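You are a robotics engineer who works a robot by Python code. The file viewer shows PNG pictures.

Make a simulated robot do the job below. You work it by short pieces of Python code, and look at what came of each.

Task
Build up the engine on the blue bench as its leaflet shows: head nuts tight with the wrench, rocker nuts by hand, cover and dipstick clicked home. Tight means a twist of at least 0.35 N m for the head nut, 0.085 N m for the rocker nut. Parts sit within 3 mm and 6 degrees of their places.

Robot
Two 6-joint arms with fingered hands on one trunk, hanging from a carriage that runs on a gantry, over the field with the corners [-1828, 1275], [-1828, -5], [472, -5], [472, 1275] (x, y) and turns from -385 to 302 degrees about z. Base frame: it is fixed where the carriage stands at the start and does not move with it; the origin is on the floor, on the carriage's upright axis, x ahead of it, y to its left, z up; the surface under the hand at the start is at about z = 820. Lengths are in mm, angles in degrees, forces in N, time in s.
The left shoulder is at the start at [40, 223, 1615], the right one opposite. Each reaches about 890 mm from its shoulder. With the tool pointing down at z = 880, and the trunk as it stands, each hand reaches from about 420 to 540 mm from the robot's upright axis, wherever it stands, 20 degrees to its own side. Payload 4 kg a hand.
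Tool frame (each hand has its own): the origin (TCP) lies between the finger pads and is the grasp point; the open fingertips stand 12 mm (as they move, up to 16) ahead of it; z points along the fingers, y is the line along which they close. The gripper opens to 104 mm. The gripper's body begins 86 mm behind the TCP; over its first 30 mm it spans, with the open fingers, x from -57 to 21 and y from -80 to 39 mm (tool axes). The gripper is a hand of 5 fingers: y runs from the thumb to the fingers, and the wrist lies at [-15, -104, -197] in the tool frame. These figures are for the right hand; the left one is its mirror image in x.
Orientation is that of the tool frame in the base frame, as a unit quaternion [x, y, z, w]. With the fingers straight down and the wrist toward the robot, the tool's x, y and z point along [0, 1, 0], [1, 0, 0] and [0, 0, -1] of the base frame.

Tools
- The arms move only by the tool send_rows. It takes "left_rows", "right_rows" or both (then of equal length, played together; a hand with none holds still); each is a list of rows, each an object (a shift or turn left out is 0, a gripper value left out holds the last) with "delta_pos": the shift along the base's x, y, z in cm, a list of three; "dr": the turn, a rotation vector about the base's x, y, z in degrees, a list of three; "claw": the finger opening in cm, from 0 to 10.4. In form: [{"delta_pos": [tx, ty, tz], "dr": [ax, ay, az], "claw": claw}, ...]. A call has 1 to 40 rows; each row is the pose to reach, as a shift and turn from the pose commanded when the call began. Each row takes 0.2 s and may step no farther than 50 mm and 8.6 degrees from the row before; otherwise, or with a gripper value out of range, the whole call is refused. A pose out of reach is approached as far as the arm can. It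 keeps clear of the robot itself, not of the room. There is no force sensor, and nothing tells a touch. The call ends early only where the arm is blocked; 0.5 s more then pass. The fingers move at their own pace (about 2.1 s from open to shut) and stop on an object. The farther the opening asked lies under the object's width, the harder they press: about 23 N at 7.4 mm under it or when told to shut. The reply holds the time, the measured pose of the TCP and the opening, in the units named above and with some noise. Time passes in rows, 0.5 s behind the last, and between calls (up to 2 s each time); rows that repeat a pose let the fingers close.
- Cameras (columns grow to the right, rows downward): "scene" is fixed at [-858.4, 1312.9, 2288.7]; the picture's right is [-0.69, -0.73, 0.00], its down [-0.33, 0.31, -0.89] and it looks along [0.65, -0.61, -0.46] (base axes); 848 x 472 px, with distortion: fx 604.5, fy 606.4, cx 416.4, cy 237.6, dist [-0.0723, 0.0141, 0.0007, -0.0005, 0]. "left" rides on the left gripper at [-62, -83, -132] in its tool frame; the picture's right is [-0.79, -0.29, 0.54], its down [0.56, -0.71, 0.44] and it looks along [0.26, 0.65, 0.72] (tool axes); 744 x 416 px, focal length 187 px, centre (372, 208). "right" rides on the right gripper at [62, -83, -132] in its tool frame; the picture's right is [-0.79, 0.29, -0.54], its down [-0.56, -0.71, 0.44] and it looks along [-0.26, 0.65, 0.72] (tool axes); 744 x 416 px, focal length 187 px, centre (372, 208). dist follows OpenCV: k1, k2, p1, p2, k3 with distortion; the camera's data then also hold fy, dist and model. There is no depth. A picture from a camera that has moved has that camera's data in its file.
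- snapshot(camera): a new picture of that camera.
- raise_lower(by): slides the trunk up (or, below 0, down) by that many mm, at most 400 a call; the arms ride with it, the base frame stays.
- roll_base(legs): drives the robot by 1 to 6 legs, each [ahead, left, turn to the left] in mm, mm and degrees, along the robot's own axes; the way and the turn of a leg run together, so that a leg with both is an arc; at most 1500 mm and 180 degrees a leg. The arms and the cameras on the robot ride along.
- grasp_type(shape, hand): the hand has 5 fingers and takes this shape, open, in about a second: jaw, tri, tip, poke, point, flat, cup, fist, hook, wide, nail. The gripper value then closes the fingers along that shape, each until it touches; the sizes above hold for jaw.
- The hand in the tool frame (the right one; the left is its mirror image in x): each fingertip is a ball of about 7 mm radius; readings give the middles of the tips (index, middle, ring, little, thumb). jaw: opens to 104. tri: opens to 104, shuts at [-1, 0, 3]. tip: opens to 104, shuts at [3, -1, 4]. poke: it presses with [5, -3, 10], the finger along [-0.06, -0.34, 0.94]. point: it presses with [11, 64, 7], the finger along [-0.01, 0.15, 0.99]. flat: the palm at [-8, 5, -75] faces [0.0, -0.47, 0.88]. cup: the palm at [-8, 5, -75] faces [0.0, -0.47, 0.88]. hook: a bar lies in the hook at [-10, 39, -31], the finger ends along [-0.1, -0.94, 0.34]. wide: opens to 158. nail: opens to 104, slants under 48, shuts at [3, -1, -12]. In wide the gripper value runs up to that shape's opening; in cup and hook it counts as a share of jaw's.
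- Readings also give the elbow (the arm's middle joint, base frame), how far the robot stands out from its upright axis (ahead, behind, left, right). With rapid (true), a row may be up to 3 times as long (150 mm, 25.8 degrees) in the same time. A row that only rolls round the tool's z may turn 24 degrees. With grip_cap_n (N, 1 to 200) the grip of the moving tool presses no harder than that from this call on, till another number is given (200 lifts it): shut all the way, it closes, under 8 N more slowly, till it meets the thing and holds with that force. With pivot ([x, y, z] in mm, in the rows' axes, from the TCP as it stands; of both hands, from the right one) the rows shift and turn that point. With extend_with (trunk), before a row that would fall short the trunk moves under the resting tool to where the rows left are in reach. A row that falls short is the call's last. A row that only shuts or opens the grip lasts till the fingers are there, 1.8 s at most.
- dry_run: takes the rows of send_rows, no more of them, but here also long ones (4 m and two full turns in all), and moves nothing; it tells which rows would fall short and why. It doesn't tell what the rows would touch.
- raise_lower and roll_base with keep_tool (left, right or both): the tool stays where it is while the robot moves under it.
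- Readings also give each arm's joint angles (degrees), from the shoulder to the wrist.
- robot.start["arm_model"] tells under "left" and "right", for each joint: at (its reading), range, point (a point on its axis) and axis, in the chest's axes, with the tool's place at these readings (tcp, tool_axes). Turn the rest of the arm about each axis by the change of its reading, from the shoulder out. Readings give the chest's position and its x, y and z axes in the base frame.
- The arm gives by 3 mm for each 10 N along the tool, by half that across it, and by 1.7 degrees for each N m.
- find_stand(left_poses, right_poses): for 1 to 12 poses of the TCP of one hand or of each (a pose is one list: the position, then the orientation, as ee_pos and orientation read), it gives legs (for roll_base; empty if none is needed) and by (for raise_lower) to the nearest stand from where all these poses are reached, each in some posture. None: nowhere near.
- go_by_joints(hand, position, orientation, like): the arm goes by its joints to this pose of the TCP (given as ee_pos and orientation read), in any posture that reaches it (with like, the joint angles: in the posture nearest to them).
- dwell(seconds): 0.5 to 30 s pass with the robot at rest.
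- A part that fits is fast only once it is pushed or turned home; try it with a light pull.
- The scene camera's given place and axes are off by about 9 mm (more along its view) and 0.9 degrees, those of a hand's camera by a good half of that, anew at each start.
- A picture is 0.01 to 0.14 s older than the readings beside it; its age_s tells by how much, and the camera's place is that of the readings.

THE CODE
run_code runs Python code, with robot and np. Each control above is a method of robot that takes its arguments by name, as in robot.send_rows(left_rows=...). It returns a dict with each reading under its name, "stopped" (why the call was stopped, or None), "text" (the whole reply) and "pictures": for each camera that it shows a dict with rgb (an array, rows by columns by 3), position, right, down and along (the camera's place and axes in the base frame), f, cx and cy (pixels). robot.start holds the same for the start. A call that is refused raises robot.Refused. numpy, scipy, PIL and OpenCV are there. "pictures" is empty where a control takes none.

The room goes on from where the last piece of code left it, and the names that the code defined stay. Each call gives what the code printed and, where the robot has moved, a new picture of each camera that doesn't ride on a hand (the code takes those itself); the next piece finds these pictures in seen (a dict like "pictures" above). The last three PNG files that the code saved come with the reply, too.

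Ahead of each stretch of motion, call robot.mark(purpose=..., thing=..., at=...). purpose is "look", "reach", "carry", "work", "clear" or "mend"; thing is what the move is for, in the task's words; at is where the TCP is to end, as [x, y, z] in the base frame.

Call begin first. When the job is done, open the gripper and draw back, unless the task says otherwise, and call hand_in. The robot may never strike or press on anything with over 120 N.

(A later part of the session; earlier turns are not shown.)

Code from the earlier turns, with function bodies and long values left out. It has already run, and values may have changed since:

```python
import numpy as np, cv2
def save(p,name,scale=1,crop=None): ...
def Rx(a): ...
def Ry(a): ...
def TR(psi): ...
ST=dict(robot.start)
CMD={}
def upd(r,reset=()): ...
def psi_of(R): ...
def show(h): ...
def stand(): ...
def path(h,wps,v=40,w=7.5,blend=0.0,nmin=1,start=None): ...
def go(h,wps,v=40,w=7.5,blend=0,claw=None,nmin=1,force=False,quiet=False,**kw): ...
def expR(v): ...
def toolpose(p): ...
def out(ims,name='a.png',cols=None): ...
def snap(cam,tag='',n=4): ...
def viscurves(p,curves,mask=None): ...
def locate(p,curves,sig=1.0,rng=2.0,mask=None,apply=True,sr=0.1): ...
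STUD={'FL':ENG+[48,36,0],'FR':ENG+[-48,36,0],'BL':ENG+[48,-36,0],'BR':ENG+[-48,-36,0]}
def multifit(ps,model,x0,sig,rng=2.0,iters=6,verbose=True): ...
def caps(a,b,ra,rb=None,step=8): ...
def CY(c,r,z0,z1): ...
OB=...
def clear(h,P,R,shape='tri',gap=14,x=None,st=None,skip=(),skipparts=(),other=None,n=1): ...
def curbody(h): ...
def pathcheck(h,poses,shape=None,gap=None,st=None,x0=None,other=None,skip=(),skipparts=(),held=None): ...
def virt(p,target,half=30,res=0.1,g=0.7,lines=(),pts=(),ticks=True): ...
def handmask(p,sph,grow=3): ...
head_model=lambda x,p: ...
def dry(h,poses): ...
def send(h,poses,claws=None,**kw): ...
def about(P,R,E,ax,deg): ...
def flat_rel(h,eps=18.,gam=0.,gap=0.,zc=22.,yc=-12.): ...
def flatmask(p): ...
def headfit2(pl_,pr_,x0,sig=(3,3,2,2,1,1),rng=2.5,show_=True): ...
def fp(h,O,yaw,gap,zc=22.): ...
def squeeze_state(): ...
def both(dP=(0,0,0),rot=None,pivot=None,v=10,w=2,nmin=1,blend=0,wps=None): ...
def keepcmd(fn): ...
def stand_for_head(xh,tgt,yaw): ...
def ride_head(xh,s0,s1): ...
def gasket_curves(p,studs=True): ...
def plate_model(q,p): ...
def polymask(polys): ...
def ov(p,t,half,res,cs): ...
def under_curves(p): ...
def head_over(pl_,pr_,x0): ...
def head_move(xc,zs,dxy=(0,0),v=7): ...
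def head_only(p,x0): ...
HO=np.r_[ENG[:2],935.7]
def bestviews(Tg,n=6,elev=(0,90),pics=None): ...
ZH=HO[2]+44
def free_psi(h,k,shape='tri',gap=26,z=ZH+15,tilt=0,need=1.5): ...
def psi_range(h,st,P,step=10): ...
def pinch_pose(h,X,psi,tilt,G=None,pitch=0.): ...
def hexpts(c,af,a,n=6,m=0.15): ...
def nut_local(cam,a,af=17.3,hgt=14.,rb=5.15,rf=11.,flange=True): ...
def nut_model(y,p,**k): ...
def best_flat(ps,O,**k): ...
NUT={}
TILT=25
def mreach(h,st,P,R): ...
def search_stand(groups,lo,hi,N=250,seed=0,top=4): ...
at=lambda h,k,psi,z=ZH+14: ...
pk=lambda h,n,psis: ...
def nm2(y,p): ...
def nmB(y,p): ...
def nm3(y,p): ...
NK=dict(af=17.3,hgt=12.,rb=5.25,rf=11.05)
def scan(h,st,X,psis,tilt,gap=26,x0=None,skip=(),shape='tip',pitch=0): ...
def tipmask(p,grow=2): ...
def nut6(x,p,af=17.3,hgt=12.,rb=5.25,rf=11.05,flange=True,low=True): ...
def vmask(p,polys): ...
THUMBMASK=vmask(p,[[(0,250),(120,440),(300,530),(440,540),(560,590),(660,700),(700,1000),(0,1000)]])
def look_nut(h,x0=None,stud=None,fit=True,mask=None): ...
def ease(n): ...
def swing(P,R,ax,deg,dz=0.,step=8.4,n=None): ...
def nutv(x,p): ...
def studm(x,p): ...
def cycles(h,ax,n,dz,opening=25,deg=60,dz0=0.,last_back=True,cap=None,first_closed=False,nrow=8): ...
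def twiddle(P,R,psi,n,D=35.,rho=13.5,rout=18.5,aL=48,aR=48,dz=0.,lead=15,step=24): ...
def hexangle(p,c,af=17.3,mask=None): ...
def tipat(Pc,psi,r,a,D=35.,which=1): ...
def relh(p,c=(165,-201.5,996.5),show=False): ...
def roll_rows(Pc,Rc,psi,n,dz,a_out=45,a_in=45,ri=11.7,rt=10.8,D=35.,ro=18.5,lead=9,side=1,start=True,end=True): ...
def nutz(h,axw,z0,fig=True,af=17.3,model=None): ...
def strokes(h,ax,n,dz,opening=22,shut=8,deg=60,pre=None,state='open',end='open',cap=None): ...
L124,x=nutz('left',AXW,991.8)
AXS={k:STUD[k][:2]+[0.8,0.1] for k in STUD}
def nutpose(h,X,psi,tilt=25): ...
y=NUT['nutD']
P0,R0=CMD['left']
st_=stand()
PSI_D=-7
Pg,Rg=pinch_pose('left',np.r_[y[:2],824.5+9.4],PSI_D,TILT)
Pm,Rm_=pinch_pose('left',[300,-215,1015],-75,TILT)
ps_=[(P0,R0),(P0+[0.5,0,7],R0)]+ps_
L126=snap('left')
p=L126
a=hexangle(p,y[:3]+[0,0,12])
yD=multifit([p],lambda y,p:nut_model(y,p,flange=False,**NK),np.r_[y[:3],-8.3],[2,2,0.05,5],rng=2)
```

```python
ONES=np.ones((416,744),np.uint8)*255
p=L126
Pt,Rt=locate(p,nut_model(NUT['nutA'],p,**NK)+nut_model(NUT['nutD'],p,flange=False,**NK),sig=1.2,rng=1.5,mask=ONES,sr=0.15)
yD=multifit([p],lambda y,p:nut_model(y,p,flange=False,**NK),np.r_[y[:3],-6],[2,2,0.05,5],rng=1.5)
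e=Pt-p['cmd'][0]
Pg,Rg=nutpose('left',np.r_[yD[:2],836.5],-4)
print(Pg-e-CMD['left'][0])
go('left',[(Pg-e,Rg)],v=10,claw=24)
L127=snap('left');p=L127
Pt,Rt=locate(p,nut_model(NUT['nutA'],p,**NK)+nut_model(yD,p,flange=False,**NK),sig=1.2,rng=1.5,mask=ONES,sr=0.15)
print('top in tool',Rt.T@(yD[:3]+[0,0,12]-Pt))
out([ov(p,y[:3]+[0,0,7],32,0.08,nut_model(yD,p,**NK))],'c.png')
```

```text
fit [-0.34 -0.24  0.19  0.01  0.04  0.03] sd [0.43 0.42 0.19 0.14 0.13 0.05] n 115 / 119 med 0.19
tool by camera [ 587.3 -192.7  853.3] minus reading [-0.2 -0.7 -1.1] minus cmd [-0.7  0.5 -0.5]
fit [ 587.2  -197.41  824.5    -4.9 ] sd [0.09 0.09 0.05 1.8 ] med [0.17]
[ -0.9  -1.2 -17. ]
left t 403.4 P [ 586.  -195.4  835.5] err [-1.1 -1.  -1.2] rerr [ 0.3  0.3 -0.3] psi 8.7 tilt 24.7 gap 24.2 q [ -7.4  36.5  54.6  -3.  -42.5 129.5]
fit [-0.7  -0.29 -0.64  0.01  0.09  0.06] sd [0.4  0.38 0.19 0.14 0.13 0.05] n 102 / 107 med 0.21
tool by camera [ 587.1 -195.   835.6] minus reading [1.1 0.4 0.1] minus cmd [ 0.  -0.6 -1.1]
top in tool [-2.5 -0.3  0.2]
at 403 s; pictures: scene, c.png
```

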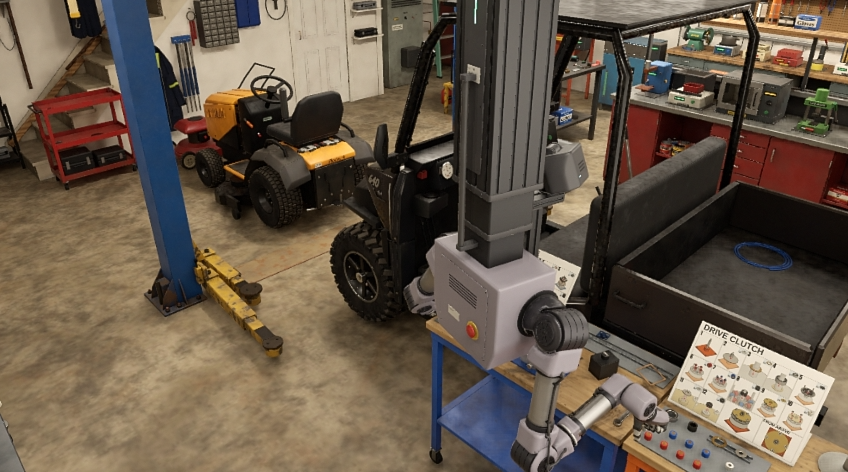

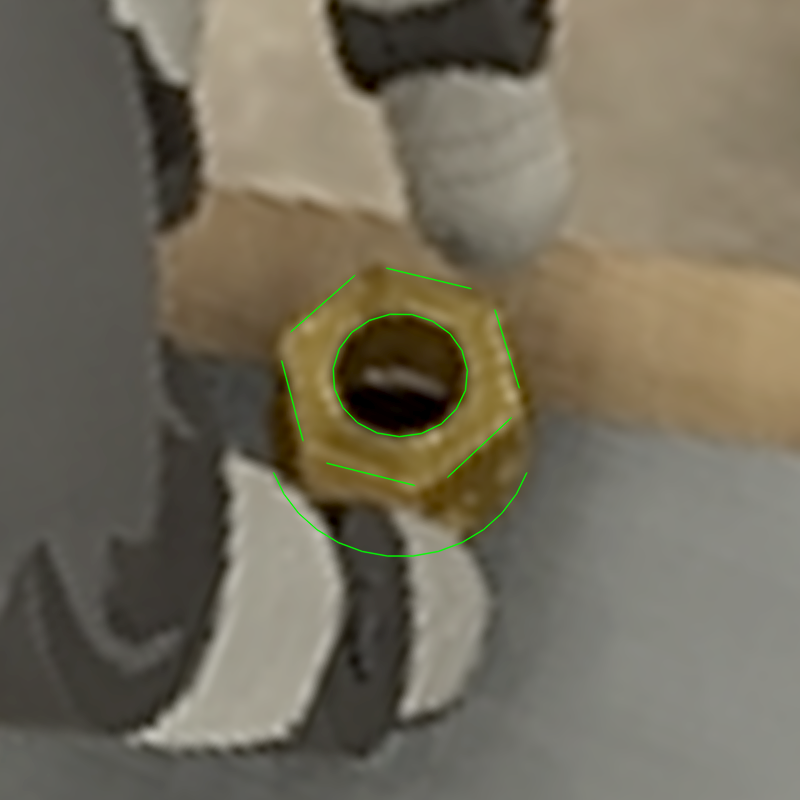

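```python
d=Rt@(np.array([-2.5,-0.3,0.2])-np.array([-3.8,0.0,1.3]));print(d)
P,R=CMD['left']
send('left',[(P+d,R)]*4,[24,0,0,0],grip_cap_n=8);show('left');print(ST['left_fingertips'][0],ST['left_fingertips'][4])
L128=snap('left');p=L128
Pt,Rt=locate(p,nut_model(NUT['nutA'],p,**NK),sig=0.7,rng=1.5,mask=ONES,sr=0.1)
p['mask']=THUMBMASK
xq=multifit([p],nut6,np.r_[yD[:3]+[0.3,0,12],0,0,-6],[2,2,0.4,8,8,6],rng=1.3)
print('top in tool',Rt.T@(xq[:3]-Pt))
out([virt(p,xq[:3]-[0,0,3],half=24,res=0.06,lines=[u for u,_ in nut6(xq,p)])],'c.png')
```

```text
[-0.5  1.6  0.5]
left t 405.0 P [ 586.7 -192.4  837.8] err [0.1 0.4 0.6] rerr [ 0.2  0.2 -0.2] psi 8.9 tilt 24.8 gap 14.3 q [ -8.1  36.6  55.5  -2.9 -42.8 129.9]
[-6.6, 14.3, 4.1] [0.2, -13.5, 3.2]
fit [ 0.49 -0.07 -0.04 -0.   -0.02 -0.  ] sd [0.29 0.28 0.66 0.09 0.09 0.1 ] n 25 / 48 med 0.4
tool by camera [ 589.5 -192.7  836.9] minus reading [ 2.8 -0.3 -0.9] minus cmd [ 2.9  0.1 -0.3]
fit [ 587.4  -198.3   836.58    0.57    4.57   -6.59] sd [0.26 0.13 0.39 1.06 1.08 2.44] med [0.24]
top in tool [-4.6 -2.8  2.7]
at 405 s; pictures: scene, c.png
```

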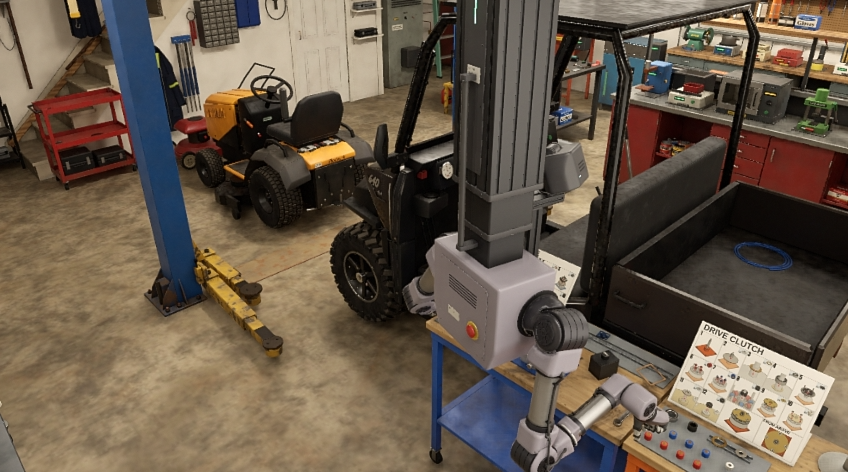

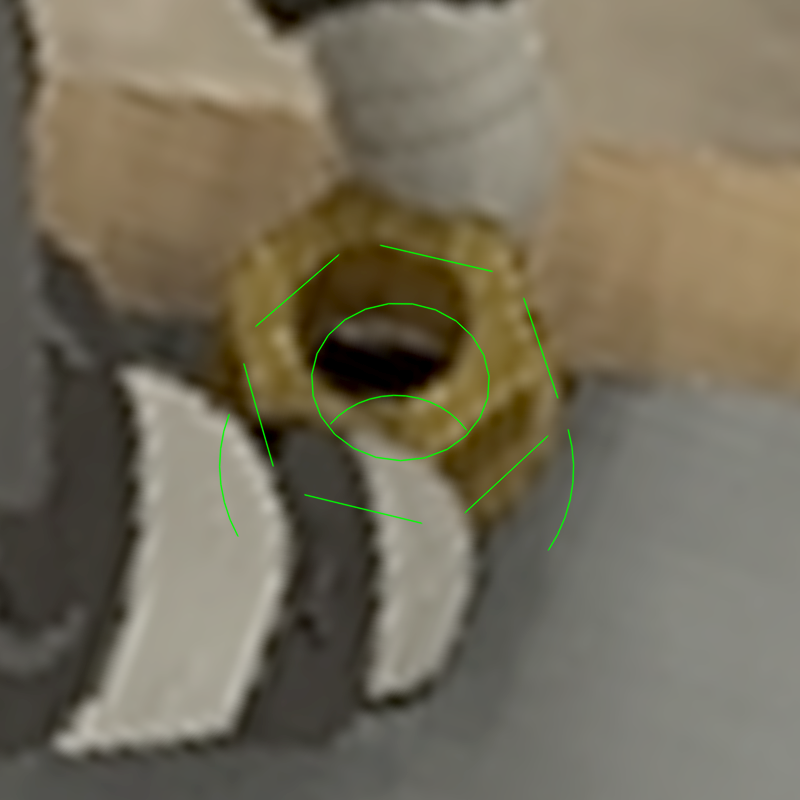

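```python
def held_nut(p,top0,mask,ang=None,sig=(1.5,1.5,0.8,8,8,8),model=None,hgt=12,fig=True):
    model=model or nut6;Pt,Rt=toolpose(p);s=1 if p['cam']=='left' else -1
    ang=psi_of(Rt)-13*s-2*s if ang is None else ang
    p['mask']=mask
    x=multifit([p],model,np.r_[Pt+Rt@top0,0,0,ang],sig,rng=1.6,verbose=False)
    x=multifit([p],model,x,sig,rng=1.0)
    Rn=expR([x[3],x[4],0]);top=Rt.T@(x[:3]-Pt);print('top in tool',top,'foot',x[:3]-Rn[:,2]*hgt)
    if fig: out([virt(p,x[:3]-[0,0,3],half=24,res=0.06,lines=[u for u,_ in model(x,p)]),virt(p,x[:3]-[0,0,3],half=24,res=0.06)],'a.png')
    return x,top,Rt.T@Rn
x,top,Rl=held_nut(L128,np.array([-3.8,0.5,1.3]),THUMBMASK)
```

```text
fit [ 590.53 -196.77  837.88    0.55    4.49  -10.42] sd [0.31 0.1  0.67 0.82 0.7  2.48] med [0.19]
top in tool [-4.2  0.4  0.7] foot [ 589.6 -196.7  825.9]
at 405 s; pictures: a.png
```

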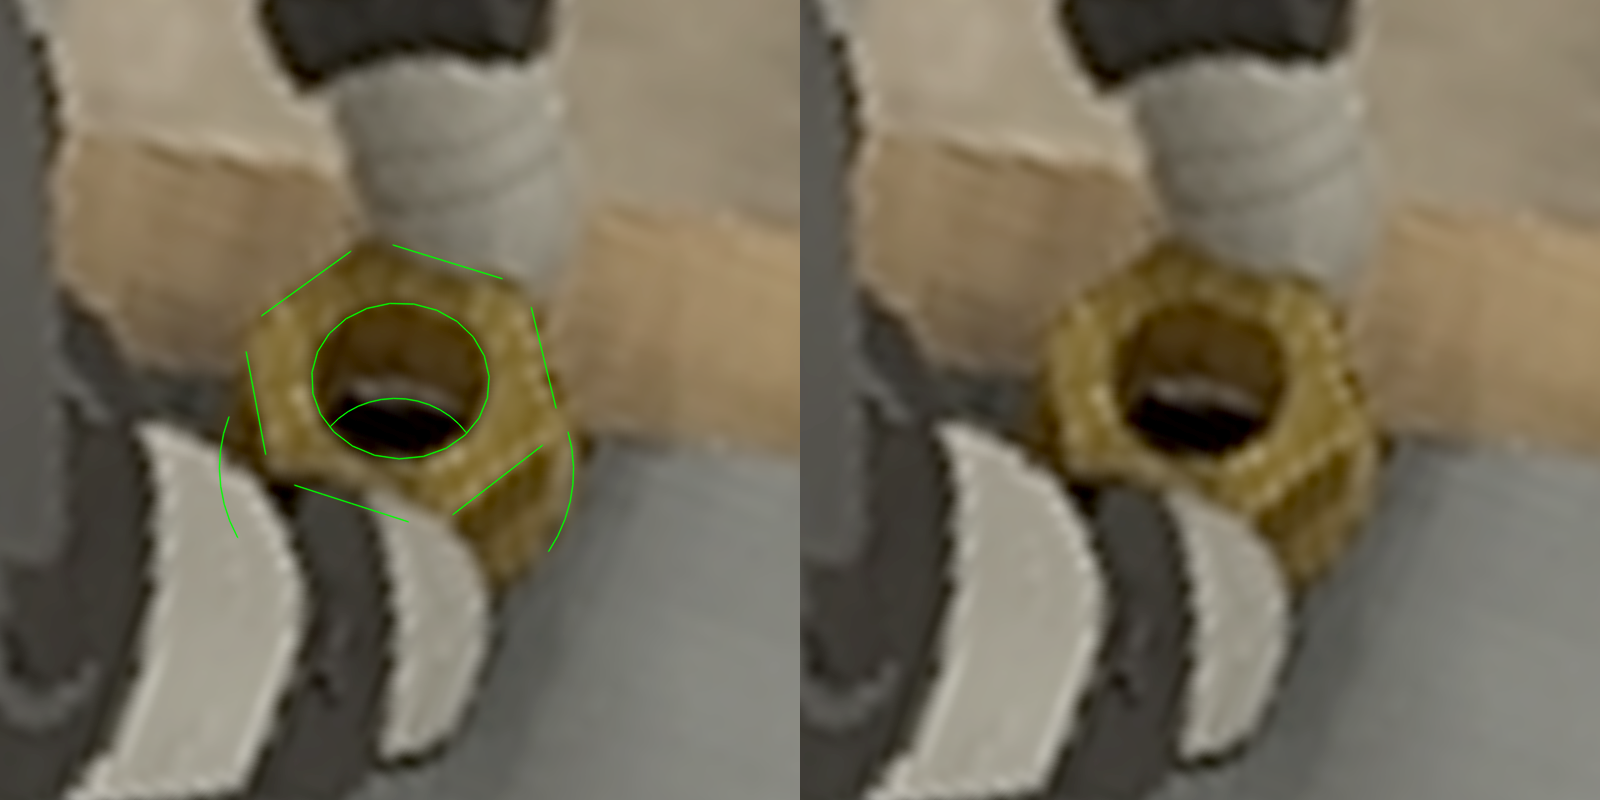

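```python
OB.pop('nutD',None)
P0,R0=CMD['left']
P1,R1=nutpose('left',np.r_[AXS['BL'],996.3+12+7],-66)
robot.mark(purpose='carry',thing='head nut',at=[float(v) for v in P1-[0,0,18]])
held=np.array([[-3,-1,5,12.]])
Pm,Rm_=pinch_pose('left',[310,-255,1035],-58,TILT)
ps_=[(P0+[0,0,6],R0)]+path('left',[(P0+[0,0,55],R0),(Pm,Rm_),(P1+[15,0,18],R1),(P1,R1)],v=38,blend=14,start=(P0+[0,0,6],R0))
c=pathcheck('left',ps_,'tip',12,held=held,skip=('tray','table','studBL'),other=curbody('right'));print(c)
assert c['margin']>2 and c['clear'][0]>3
send('left',ps_);show('left')
L129=snap('left');p=L129
Pt,Rt=locate(p,head_model(np.r_[HO,0,0,0],p),sig=1.5,rng=2.0,mask=tipmask(p),sr=0.15)
x,top,Rl=held_nut(p,top,THUMBMASK)
out([ov(p,HO+[0,-10,50],90,0.2,viscurves(p,head_model(np.r_[HO,0,0,0],p),tipmask(p)))],'b.png')
```

```text
{'margin': 19.2, 'clear': (11.3, 'pedL', 'held', 15), 'jump': 11, 'n': 16, 'x': array([ -2.6,   7.7, 112.2,  -5.3, -73. ,  61.9])}
left t 408.6 P [ 166.7 -271.4 1014.5] err [-0.9 -0.5 -0.5] rerr [ 0.3 -0.2 -0. ] psi -53.0 tilt 24.7 gap 14.3 q [ -2.4   7.4 112.   -5.7 -73.3  61.8]
fit [-0.15  1.07 -0.92 -0.07 -0.05 -0.09] sd [0.22 0.35 0.16 0.1  0.07 0.05] n 160 / 181 med 0.2
tool by camera [ 167.2 -269.7 1013.8] minus reading [ 0.5  1.7 -0.7] minus cmd [-0.5  1.2 -1.2]
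fit [ 163.89 -272.64 1014.3    -2.09   -0.99  -68.06] sd [0.19 0.26 0.65 0.68 0.6  2.12] med [0.12]
top in tool [-4.2  0.4  1.3] foot [ 164.1 -273.1 1002.3]
at 409 s; pictures: scene, a.png, b.png
```

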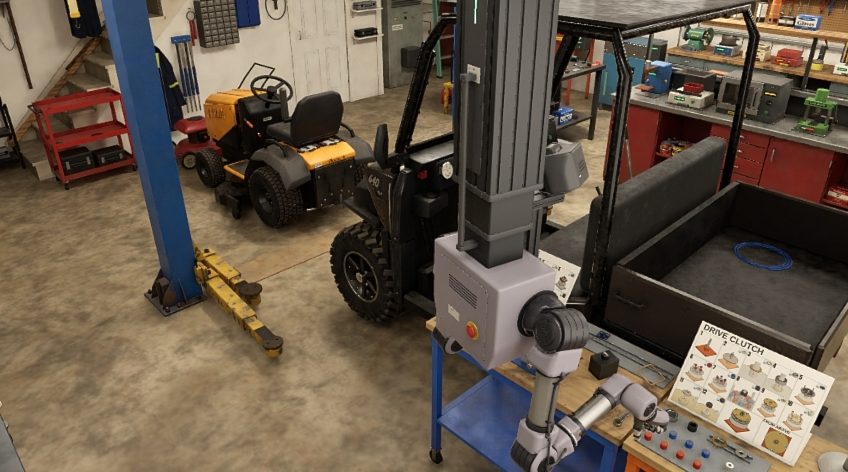

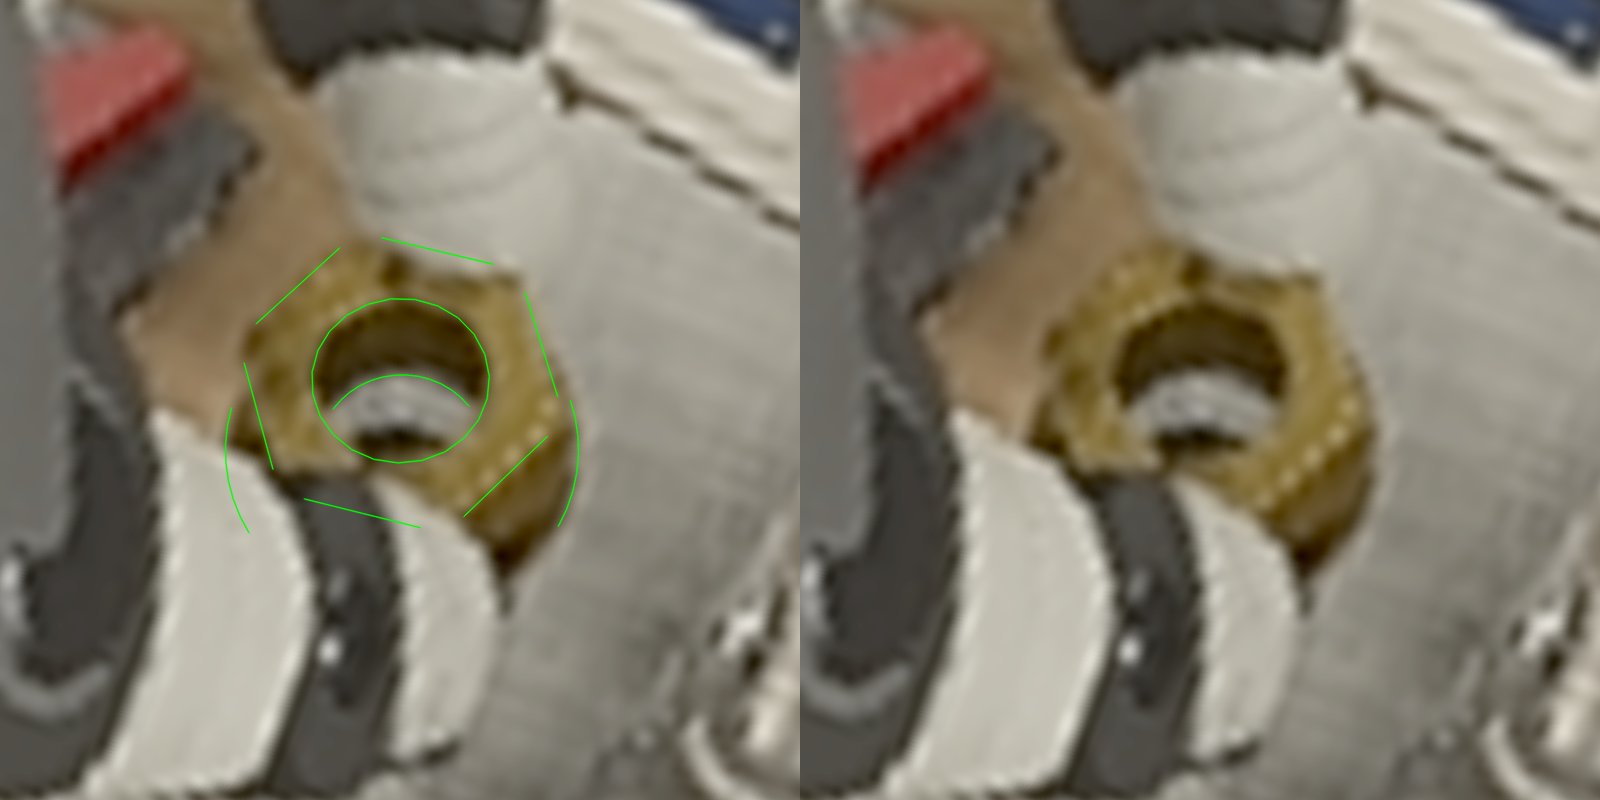

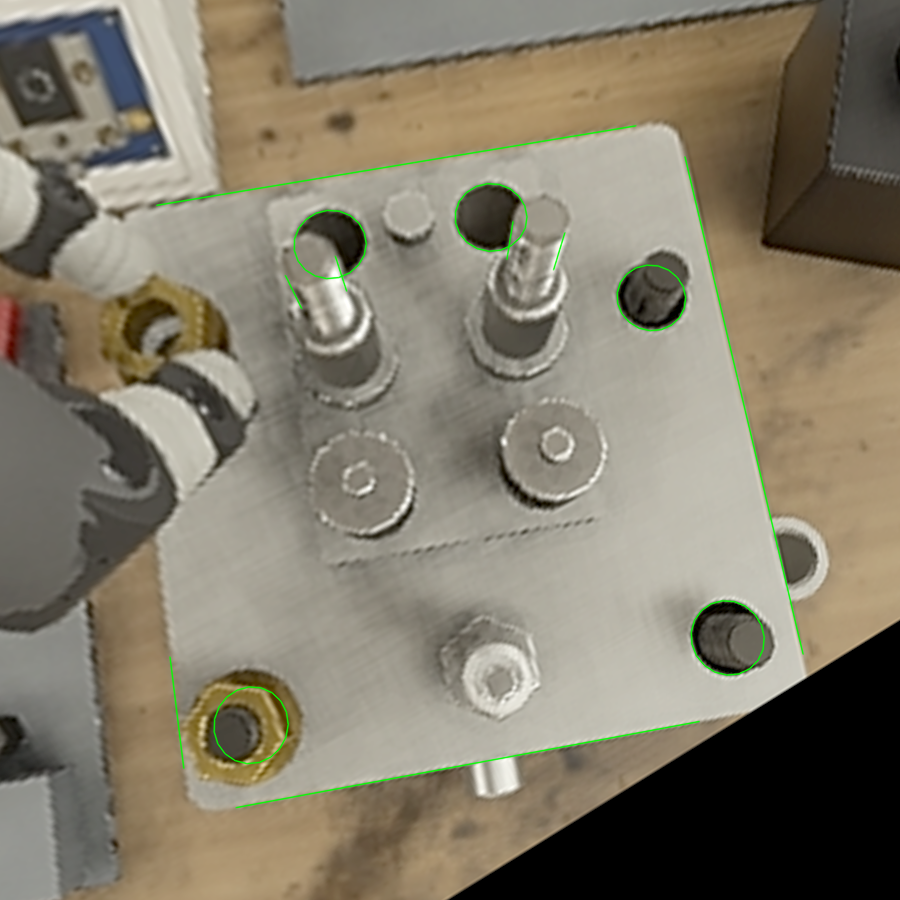

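```python
COVERED=['FL']
def hm_cur(p):
    cs=head_model(np.r_[HO,0,0,0],p);o=[]
    for c,s in cs:
        m=c.mean(0)
        if any(np.linalg.norm(m[:2]-STUD[k][:2])<9 and abs(m[2]-ZH)<2 for k in COVERED): continue
        o.append((c,s))
    return o
def loc_head(p,mask=None): return locate(p,hm_cur(p),sig=1.5,rng=2.0,mask=tipmask(p) if mask is None else mask,sr=0.15)
Pt,Rt=loc_head(L129);x,top,Rl=held_nut(L129,top,THUMBMASK,fig=False)
def set_nut(h,p,x,axw,ztop,pre=1.3,hgt=12,level=0.7,zfirst=None):
    Pt,Rt=toolpose(p);P0,R0=CMD[h];e=Pt-P0
    Q=expR([-x[3]*level,-x[4]*level,0]);c=x[:3]-expR([x[3],x[4],0])[:,2]*hgt*0.7;ci=c-Pt
    R1=Q@R0;base=np.r_[axw,c[2]]-Q@ci-e
    dz=ztop-x[2]-pre;zs=[-2.,-5,-8,-11]+list(np.linspace(-11,dz,4)[1:]) if zfirst is None else zfirst
    return [(base+[0,0,z],R1) for z in zs]
ps_=set_nut('left',L129,x,AXS['BL'],997.5);print([(P-CMD['left'][0]).round(1).tolist() for P,_ in ps_])
send('left',ps_);show('left')
L130=snap('left');p=L130;Pt,Rt=loc_head(p)
p['mask']=THUMBMASK;x=multifit([p],nutv,np.r_[AXS['BL'],997.5,-68],[0.4,0.4,3,6],rng=1.5);print('top in tool',Rt.T@(x[:3]-Pt))
out([virt(p,x[:3]-[0,0,3],half=24,res=0.06,lines=[u for u,_ in nutv(x,p)]),virt(p,x[:3]-[0,0,3],half=24,res=0.06)],'a.png')
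```

```text
fit [-0.01  0.18  0.04 -0.05 -0.01 -0.02] sd [0.22 0.36 0.17 0.1  0.07 0.05] n 148 / 162 med 0.18
tool by camera [ 167.2 -269.7 1013.9] minus reading [ 0.5  1.7 -0.6] minus cmd [-0.5  1.2 -1.1]
fit [ 164.01 -272.69 1014.07   -2.54   -0.76  -68.75] sd [0.19 0.26 0.65 0.7  0.6  2.24] med [0.12]
top in tool [-4.   0.6  1.6] foot [ 164.2 -273.2 1002.1]
[[0.9, -0.5, -1.9], [0.9, -0.5, -4.9], [0.9, -0.5, -7.9], [0.9, -0.5, -10.9], [0.9, -0.5, -13.2], [0.9, -0.5, -15.5], [0.9, -0.5, -17.8]]
left t 410.3 P [ 167.7 -271.6  997.9] err [-0.8 -0.2  0.7] rerr [0.1 0.  0.2] psi -52.4 tilt 24.8 gap 14.2 q [ -2.1   8.1 109.2  -4.  -72.3  62.3]
fit [ 1.71  1.76  0.03 -0.05 -0.07 -0.04] sd [0.18 0.32 0.15 0.1  0.06 0.05] n 143 / 158 med 0.2
tool by camera [ 168.4 -270.8  997.2] minus reading [ 0.7  0.8 -0.7] minus cmd [-0.1  0.6  0. ]
fit [ 164.81 -273.39  997.82  -66.56] sd [0.19 0.25 0.73 2.24] med [0.17]
top in tool [-4.3 -0.1  1.2]
at 410 s; pictures: scene, a.png
```

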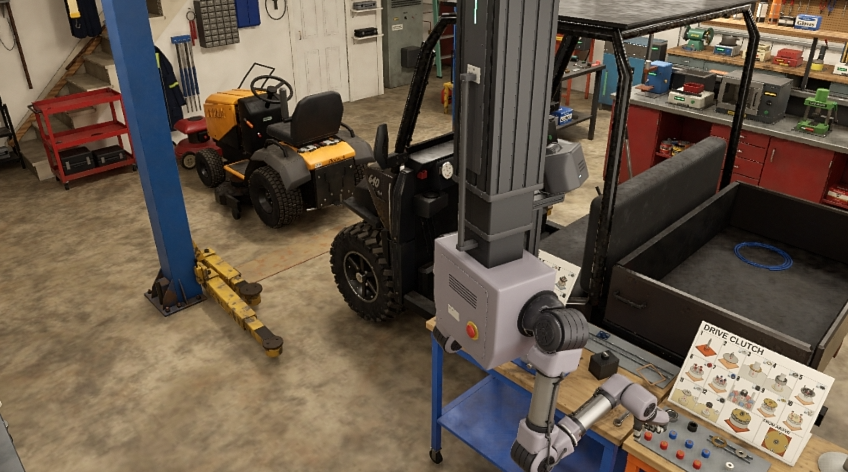

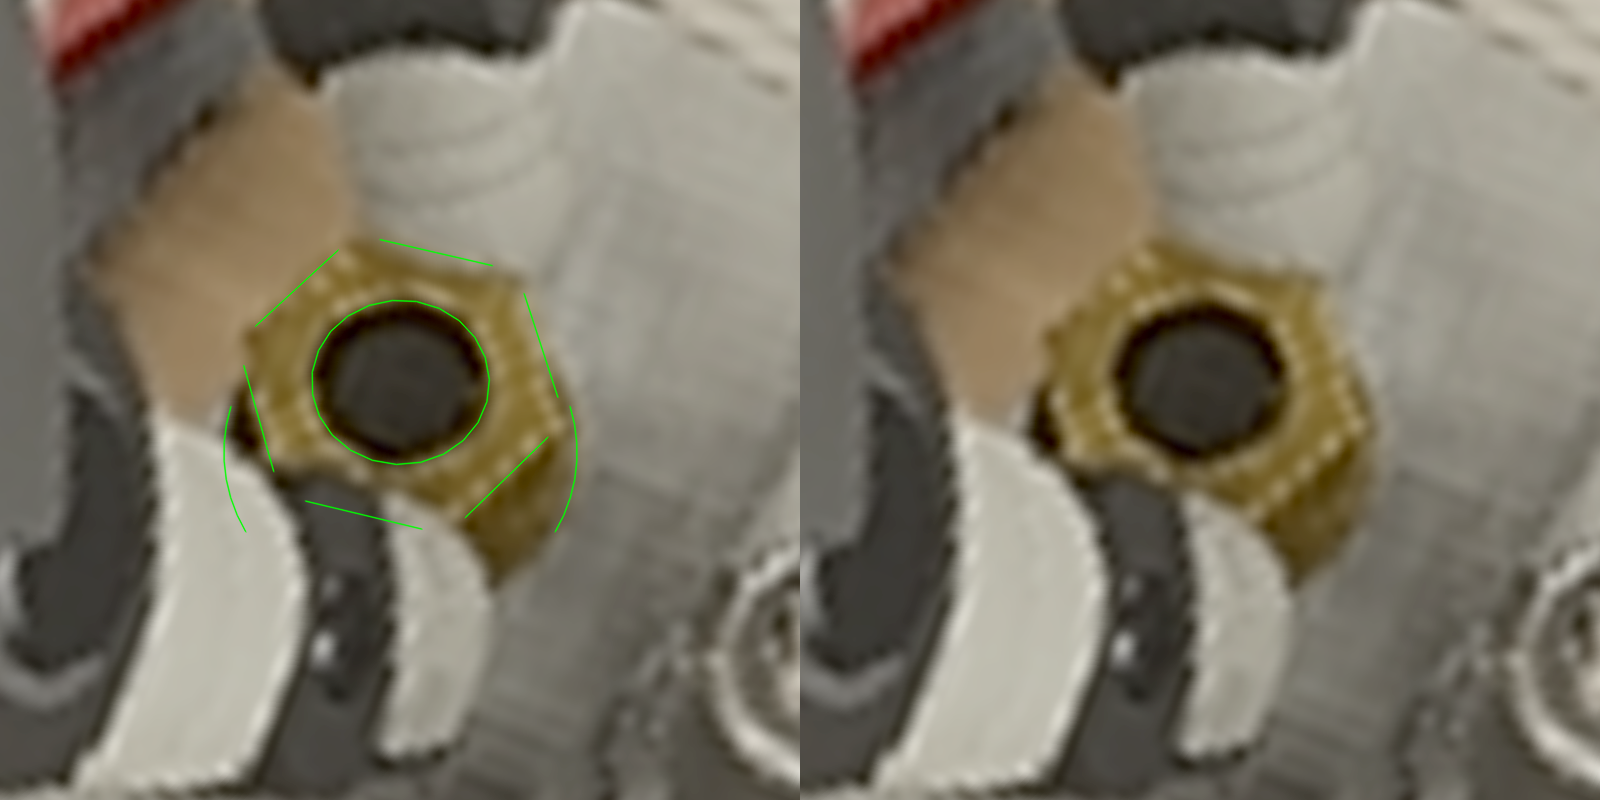

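```python
P0,R0=CMD['left'];ntop=Rt.T@(x[:3]-Pt);AX=P0+R0@ntop+[0.3,-0.4,0]
robot.mark(purpose='work',thing='head nut',at=[float(v) for v in P0])
s=swing(P0,R0,AX,-62,-0.6,n=9);Pe,Re=s[-1]
print(pathcheck('left',s,'tip',13,skip=('studBL','head')))
send('left',s+[(Pe+[0,0,2.0],Re),(Pe+[0,0,3.6],Re)]);show('left')
L131=snap('left');p=L131;Pt,Rt=loc_head(p)
p['mask']=THUMBMASK;x=multifit([p],nutv,np.r_[AXS['BL'],997.5,-126],[0.3,0.3,3,6],rng=1.5);print('top in tool',Rt.T@(x[:3]-Pt))
out([virt(p,x[:3]-[0,0,3],half=24,res=0.06,lines=[u for u,_ in nutv(x,p)]),virt(p,x[:3]-[0,0,3],half=24,res=0.06)],'a.png')
```

```text
{'margin': 21.6, 'clear': (7.9, 'plat', 'indextip', 8), 'jump': 9, 'n': 9, 'x': array([  7.9,  27.9,  97.7,  52.4, -76.4,   1.3])}
left t 412.7 P [ 167.9 -275.6  998.5] err [-1.5  0.3 -1.7] rerr [ 0.  -0.1 -0.1] psi -114.7 tilt 24.8 gap 13.9 q [  8.   27.9  98.1  52.3 -76.7   1.5]
fit [ 2.22  0.67  0.55  0.14  0.14 -0.14] sd [0.33 0.34 0.29 0.09 0.11 0.06] n 131 / 154 med 0.21
tool by camera [ 169.  -275.5  998.2] minus reading [ 1.1  0.1 -0.3] minus cmd [-0.4  0.4 -2. ]
fit [ 164.72 -273.39  997.12 -124.4 ] sd [0.14 0.24 0.65 2.22] med [0.2]
top in tool [-3.9  0.1  2.9]
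at 413 s; pictures: scene, a.png
```

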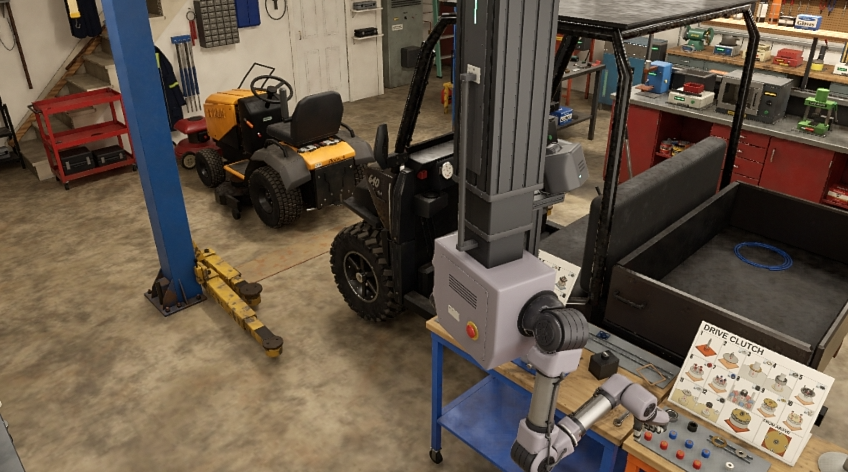

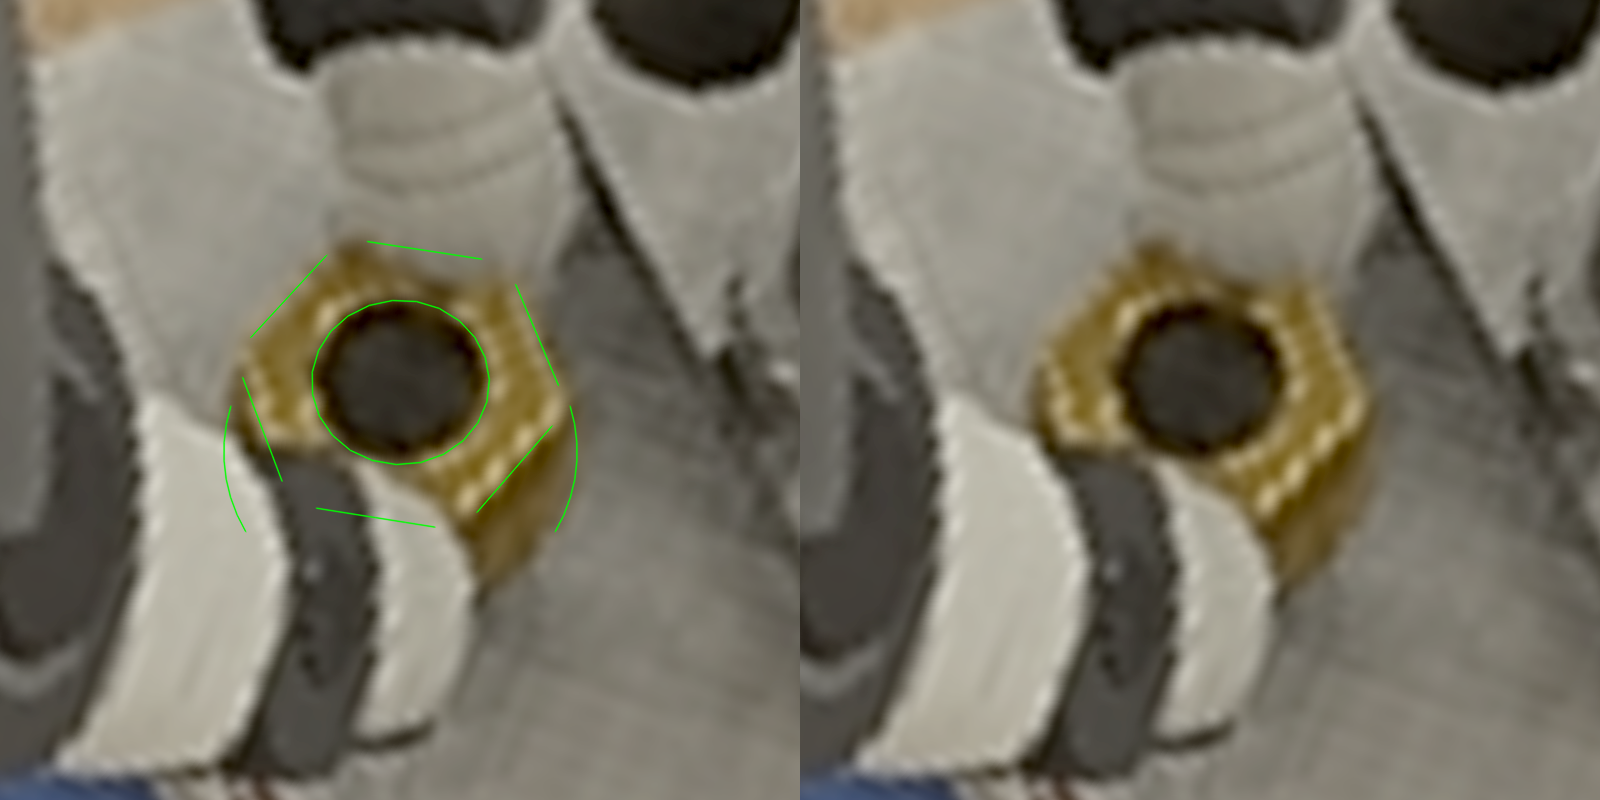

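```python
P0,R0=CMD['left']
Rq=TR(-85)@Ry(-10)@Rx(0)
Pq=np.r_[AXS['BL']+[18,0],1030]
ps_=[(P0,R0),(P0+[0.5,0,8],R0)]+path('left',[(Pq,Rq)],v=20,start=(P0+[0.5,0,8],R0))
print(pathcheck('left',ps_,'tip',23,skip=('studBL','head')))
send('left',ps_,[23]*len(ps_));upd(robot.grasp_type(shape='poke',hand='left'));show('left')
print(np.array(ST['left_fingertips']));print(ST['text'][:900])
L132=snap('left');save(L132,'a.png',2)
```

```text
{'margin': 27.3, 'clear': (8.1, 'plat', 'indextip', 0), 'jump': 10, 'n': 8, 'x': array([ -0.3,  15.8, 114. ,   8.9, -75.5,  28.6])}
left t 417.2 P [ 182.6 -274.3 1030.7] err [-0.3 -1.   0.7] rerr [ 0.2 -0.2 -0.1] psi -85.1 tilt 9.8 gap 0.0 q [  0.1  15.5 113.8   8.7 -76.   28.3]
[[ -5.    5.    4.9]
 [ 10.8  -3.  -43.7]
 [ 25.7  -7.4 -52. ]
 [ 41.8  -9.1 -55.6]
 [-10.4   0.8 -36.1]]
t: 417.2
left_ee_pos: [182.6, -274.3, 1030.7]
left_orientation: [0.995, 0.043, -0.085, 0.002]
left_finger_gap: 0.0
left_shape: poke
left_fingertips: [[-5.0, 5.0, 4.9], [10.8, -3.0, -43.7], [25.7, -7.4, -52.0], [41.8, -9.1, -55.6], [-10.4, 0.8, -36.1]]
left_joint angles: [0.1, 15.5, 0.0, 113.8, 8.7, -76.0, 28.3]
left_elbow: [258.4, 131.0, 1120.9]
right_ee_pos: [-382.6, -28.2, 984.6]
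right_orientation: [0.999, -0.035, 0.001, -0.002]
right_finger_gap: 34.6
right_shape: tip
right_fingertips: [[7.7, 23.2, 4.3], [-10.2, -4.5, -47.4], [-26.1, -7.0, -55.4], [-42.1, -9.8, -60.7], [-0.5, -25.2, 2.2]]
right_joint angles: [-16.0, 5.1, 0.0, 125.2, 9.6, -72.7, -6.9]
right_elbow: [-269.5, 362.7, 1116.2]
trunk travel left (down, up): [-625.0, 175.0]
robot x, y, heading: [-28.1, 275.8, -103.7]
stands out: [523.0, 94.0, 419.0, 340.0]
chest position: [-29.4, 276.6, 1451.7]
chest axes: [[-0.2422, -0.9702, 0
at 417 s; pictures: scene, a.png
```

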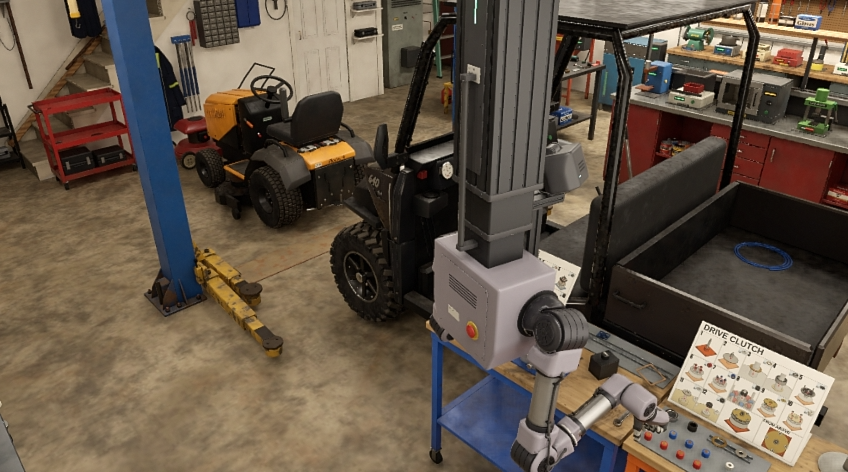

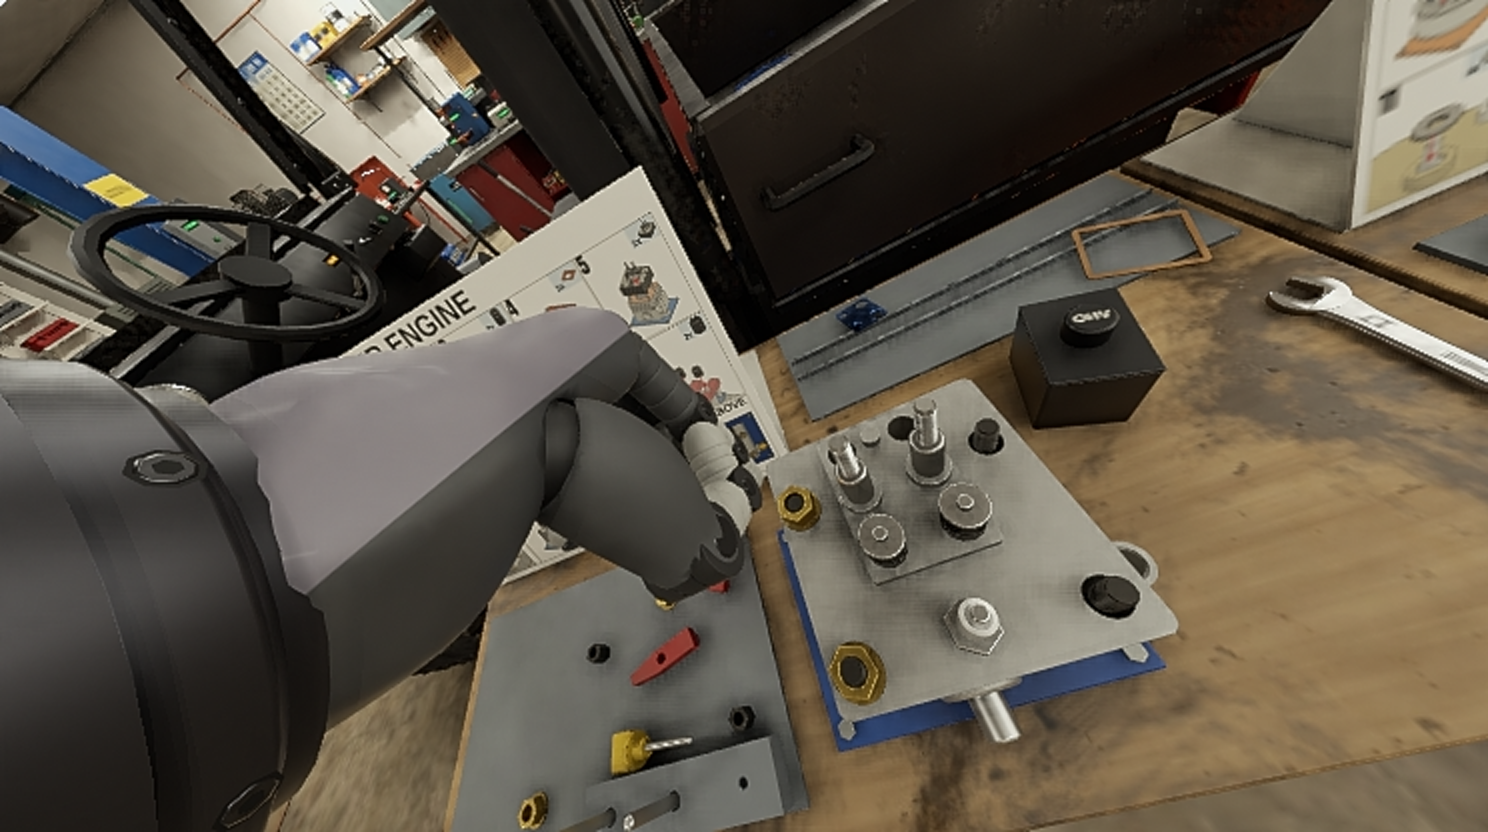

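```python
p=L132;Pt,Rt=loc_head(p,mask=handmask(p,np.vstack([caps((-10,1,-36),(-5,-30,-25),11,6),caps((-5,-30,-25),(-3,-44,-48),12,5),caps((-5,5,5),(-11,35,-37),7,8)]),2))
def ballsil(p,c,r):
    a=c-p['position'];a/=np.linalg.norm(a);u=np.cross(a,[0,0,1.]);u/=np.linalg.norm(u);v=np.cross(a,u);t=np.linspace(0,2*np.pi,30)
    return c+r*(np.cos(t)[:,None]*u+np.sin(t)[:,None]*v)
W=lambda v:Pt+Rt@np.array(v,float)
out([virt(p,W([-5,0,-5]),half=40,res=0.08,lines=[(ballsil(p,W([-5,5,4.9]),6),(0,255,0)),(ballsil(p,W([-5.4,-0.6,3.4]),6),(255,0,0)),(ballsil(p,W([-10.4,0.8,-36.1]),7),(0,128,255))])],'a.png')
q=L124;Pq_,Rq_=toolpose(q)
out([virt(q,Pq_,half=40,res=0.08,lines=[(ballsil(q,Pq_+Rq_@t,6),(0,255,0)) for t in q['tips'][[0,4]]])],'b.png')
```

```text
fit [ 0.08  0.46 -0.36 -0.01  0.08 -0.12] sd [0.24 0.37 0.21 0.1  0.07 0.05] n 160 / 194 med 0.21
tool by camera [ 183.3 -273.4 1029.8] minus reading [ 0.7  0.9 -0.9] minus cmd [ 0.4 -0.1 -0.2]
at 417 s; pictures: a.png, b.png
```

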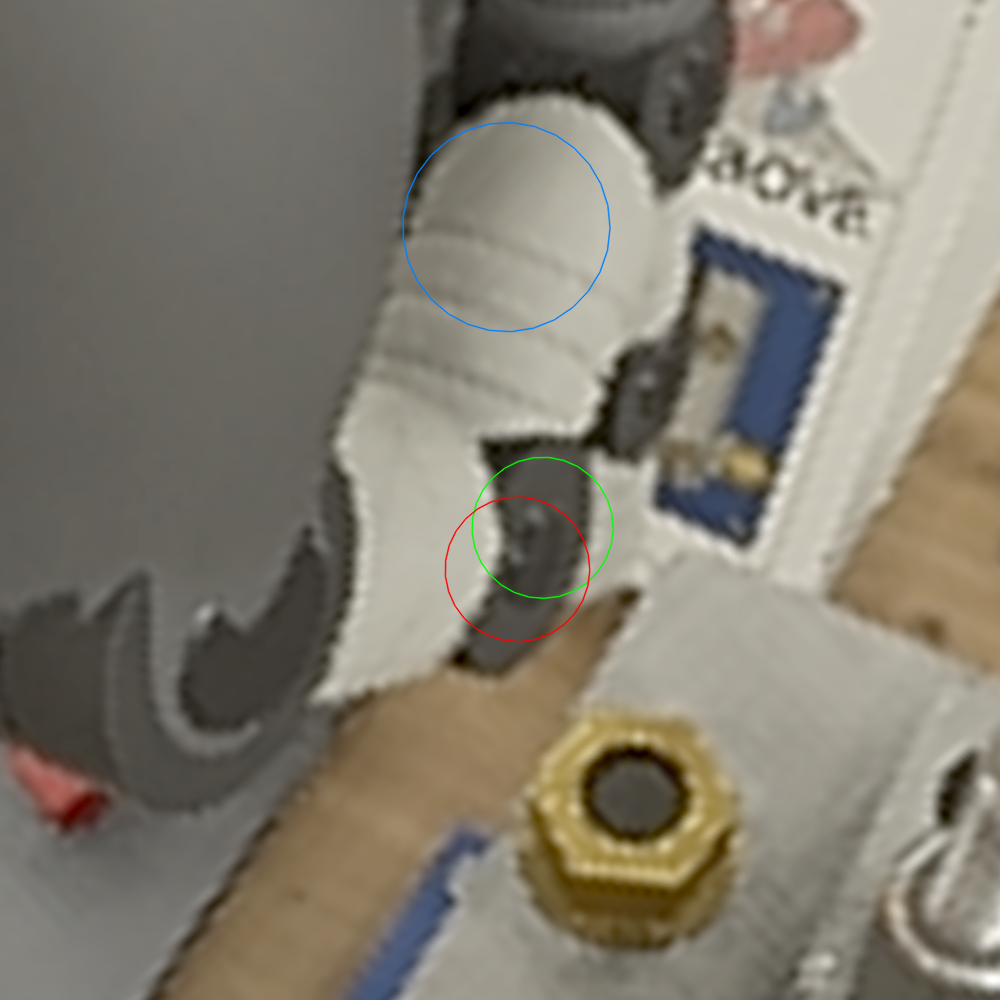

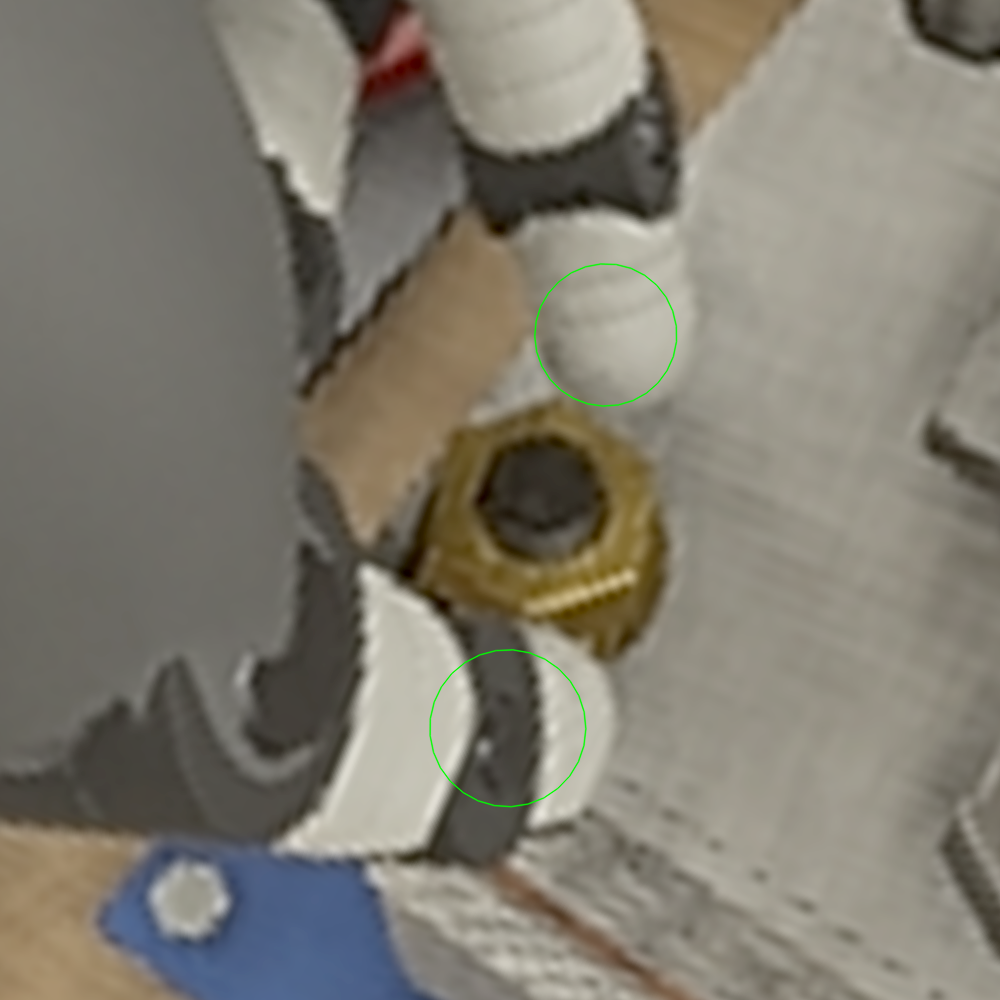

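```python
p=L132;virt(p,W([-5,0,-5]),half=40,res=0.08);V=p['V']
for uv in [(260,660),(230,600)]:
    D=V['along']+((uv[0]-V['cx'])*V['right']+(uv[1]-V['cy'])*V['down'])/V['f'];D/=np.linalg.norm(D)
    for t in (100,110,120,130):
        X=Rt.T@(p['position']+D*t-Pt);print(uv,t,X.round(0),np.linalg.norm(X-[-10.4,0.8,-36.1]).round(0))
```

```text
(260, 660) 100 [-20. -44. -52.] 49.0
(260, 660) 110 [-16. -40. -45.] 42.0
(260, 660) 120 [-11. -36. -37.] 37.0
(260, 660) 130 [ -7. -32. -29.] 34.0
(230, 600) 100 [-18. -43. -54.] 48.0
(230, 600) 110 [-14. -38. -47.] 41.0
(230, 600) 120 [ -9. -34. -39.] 35.0
(230, 600) 130 [ -4. -30. -31.] 32.0
at 417 s; pictures: none, as the robot has not moved
```

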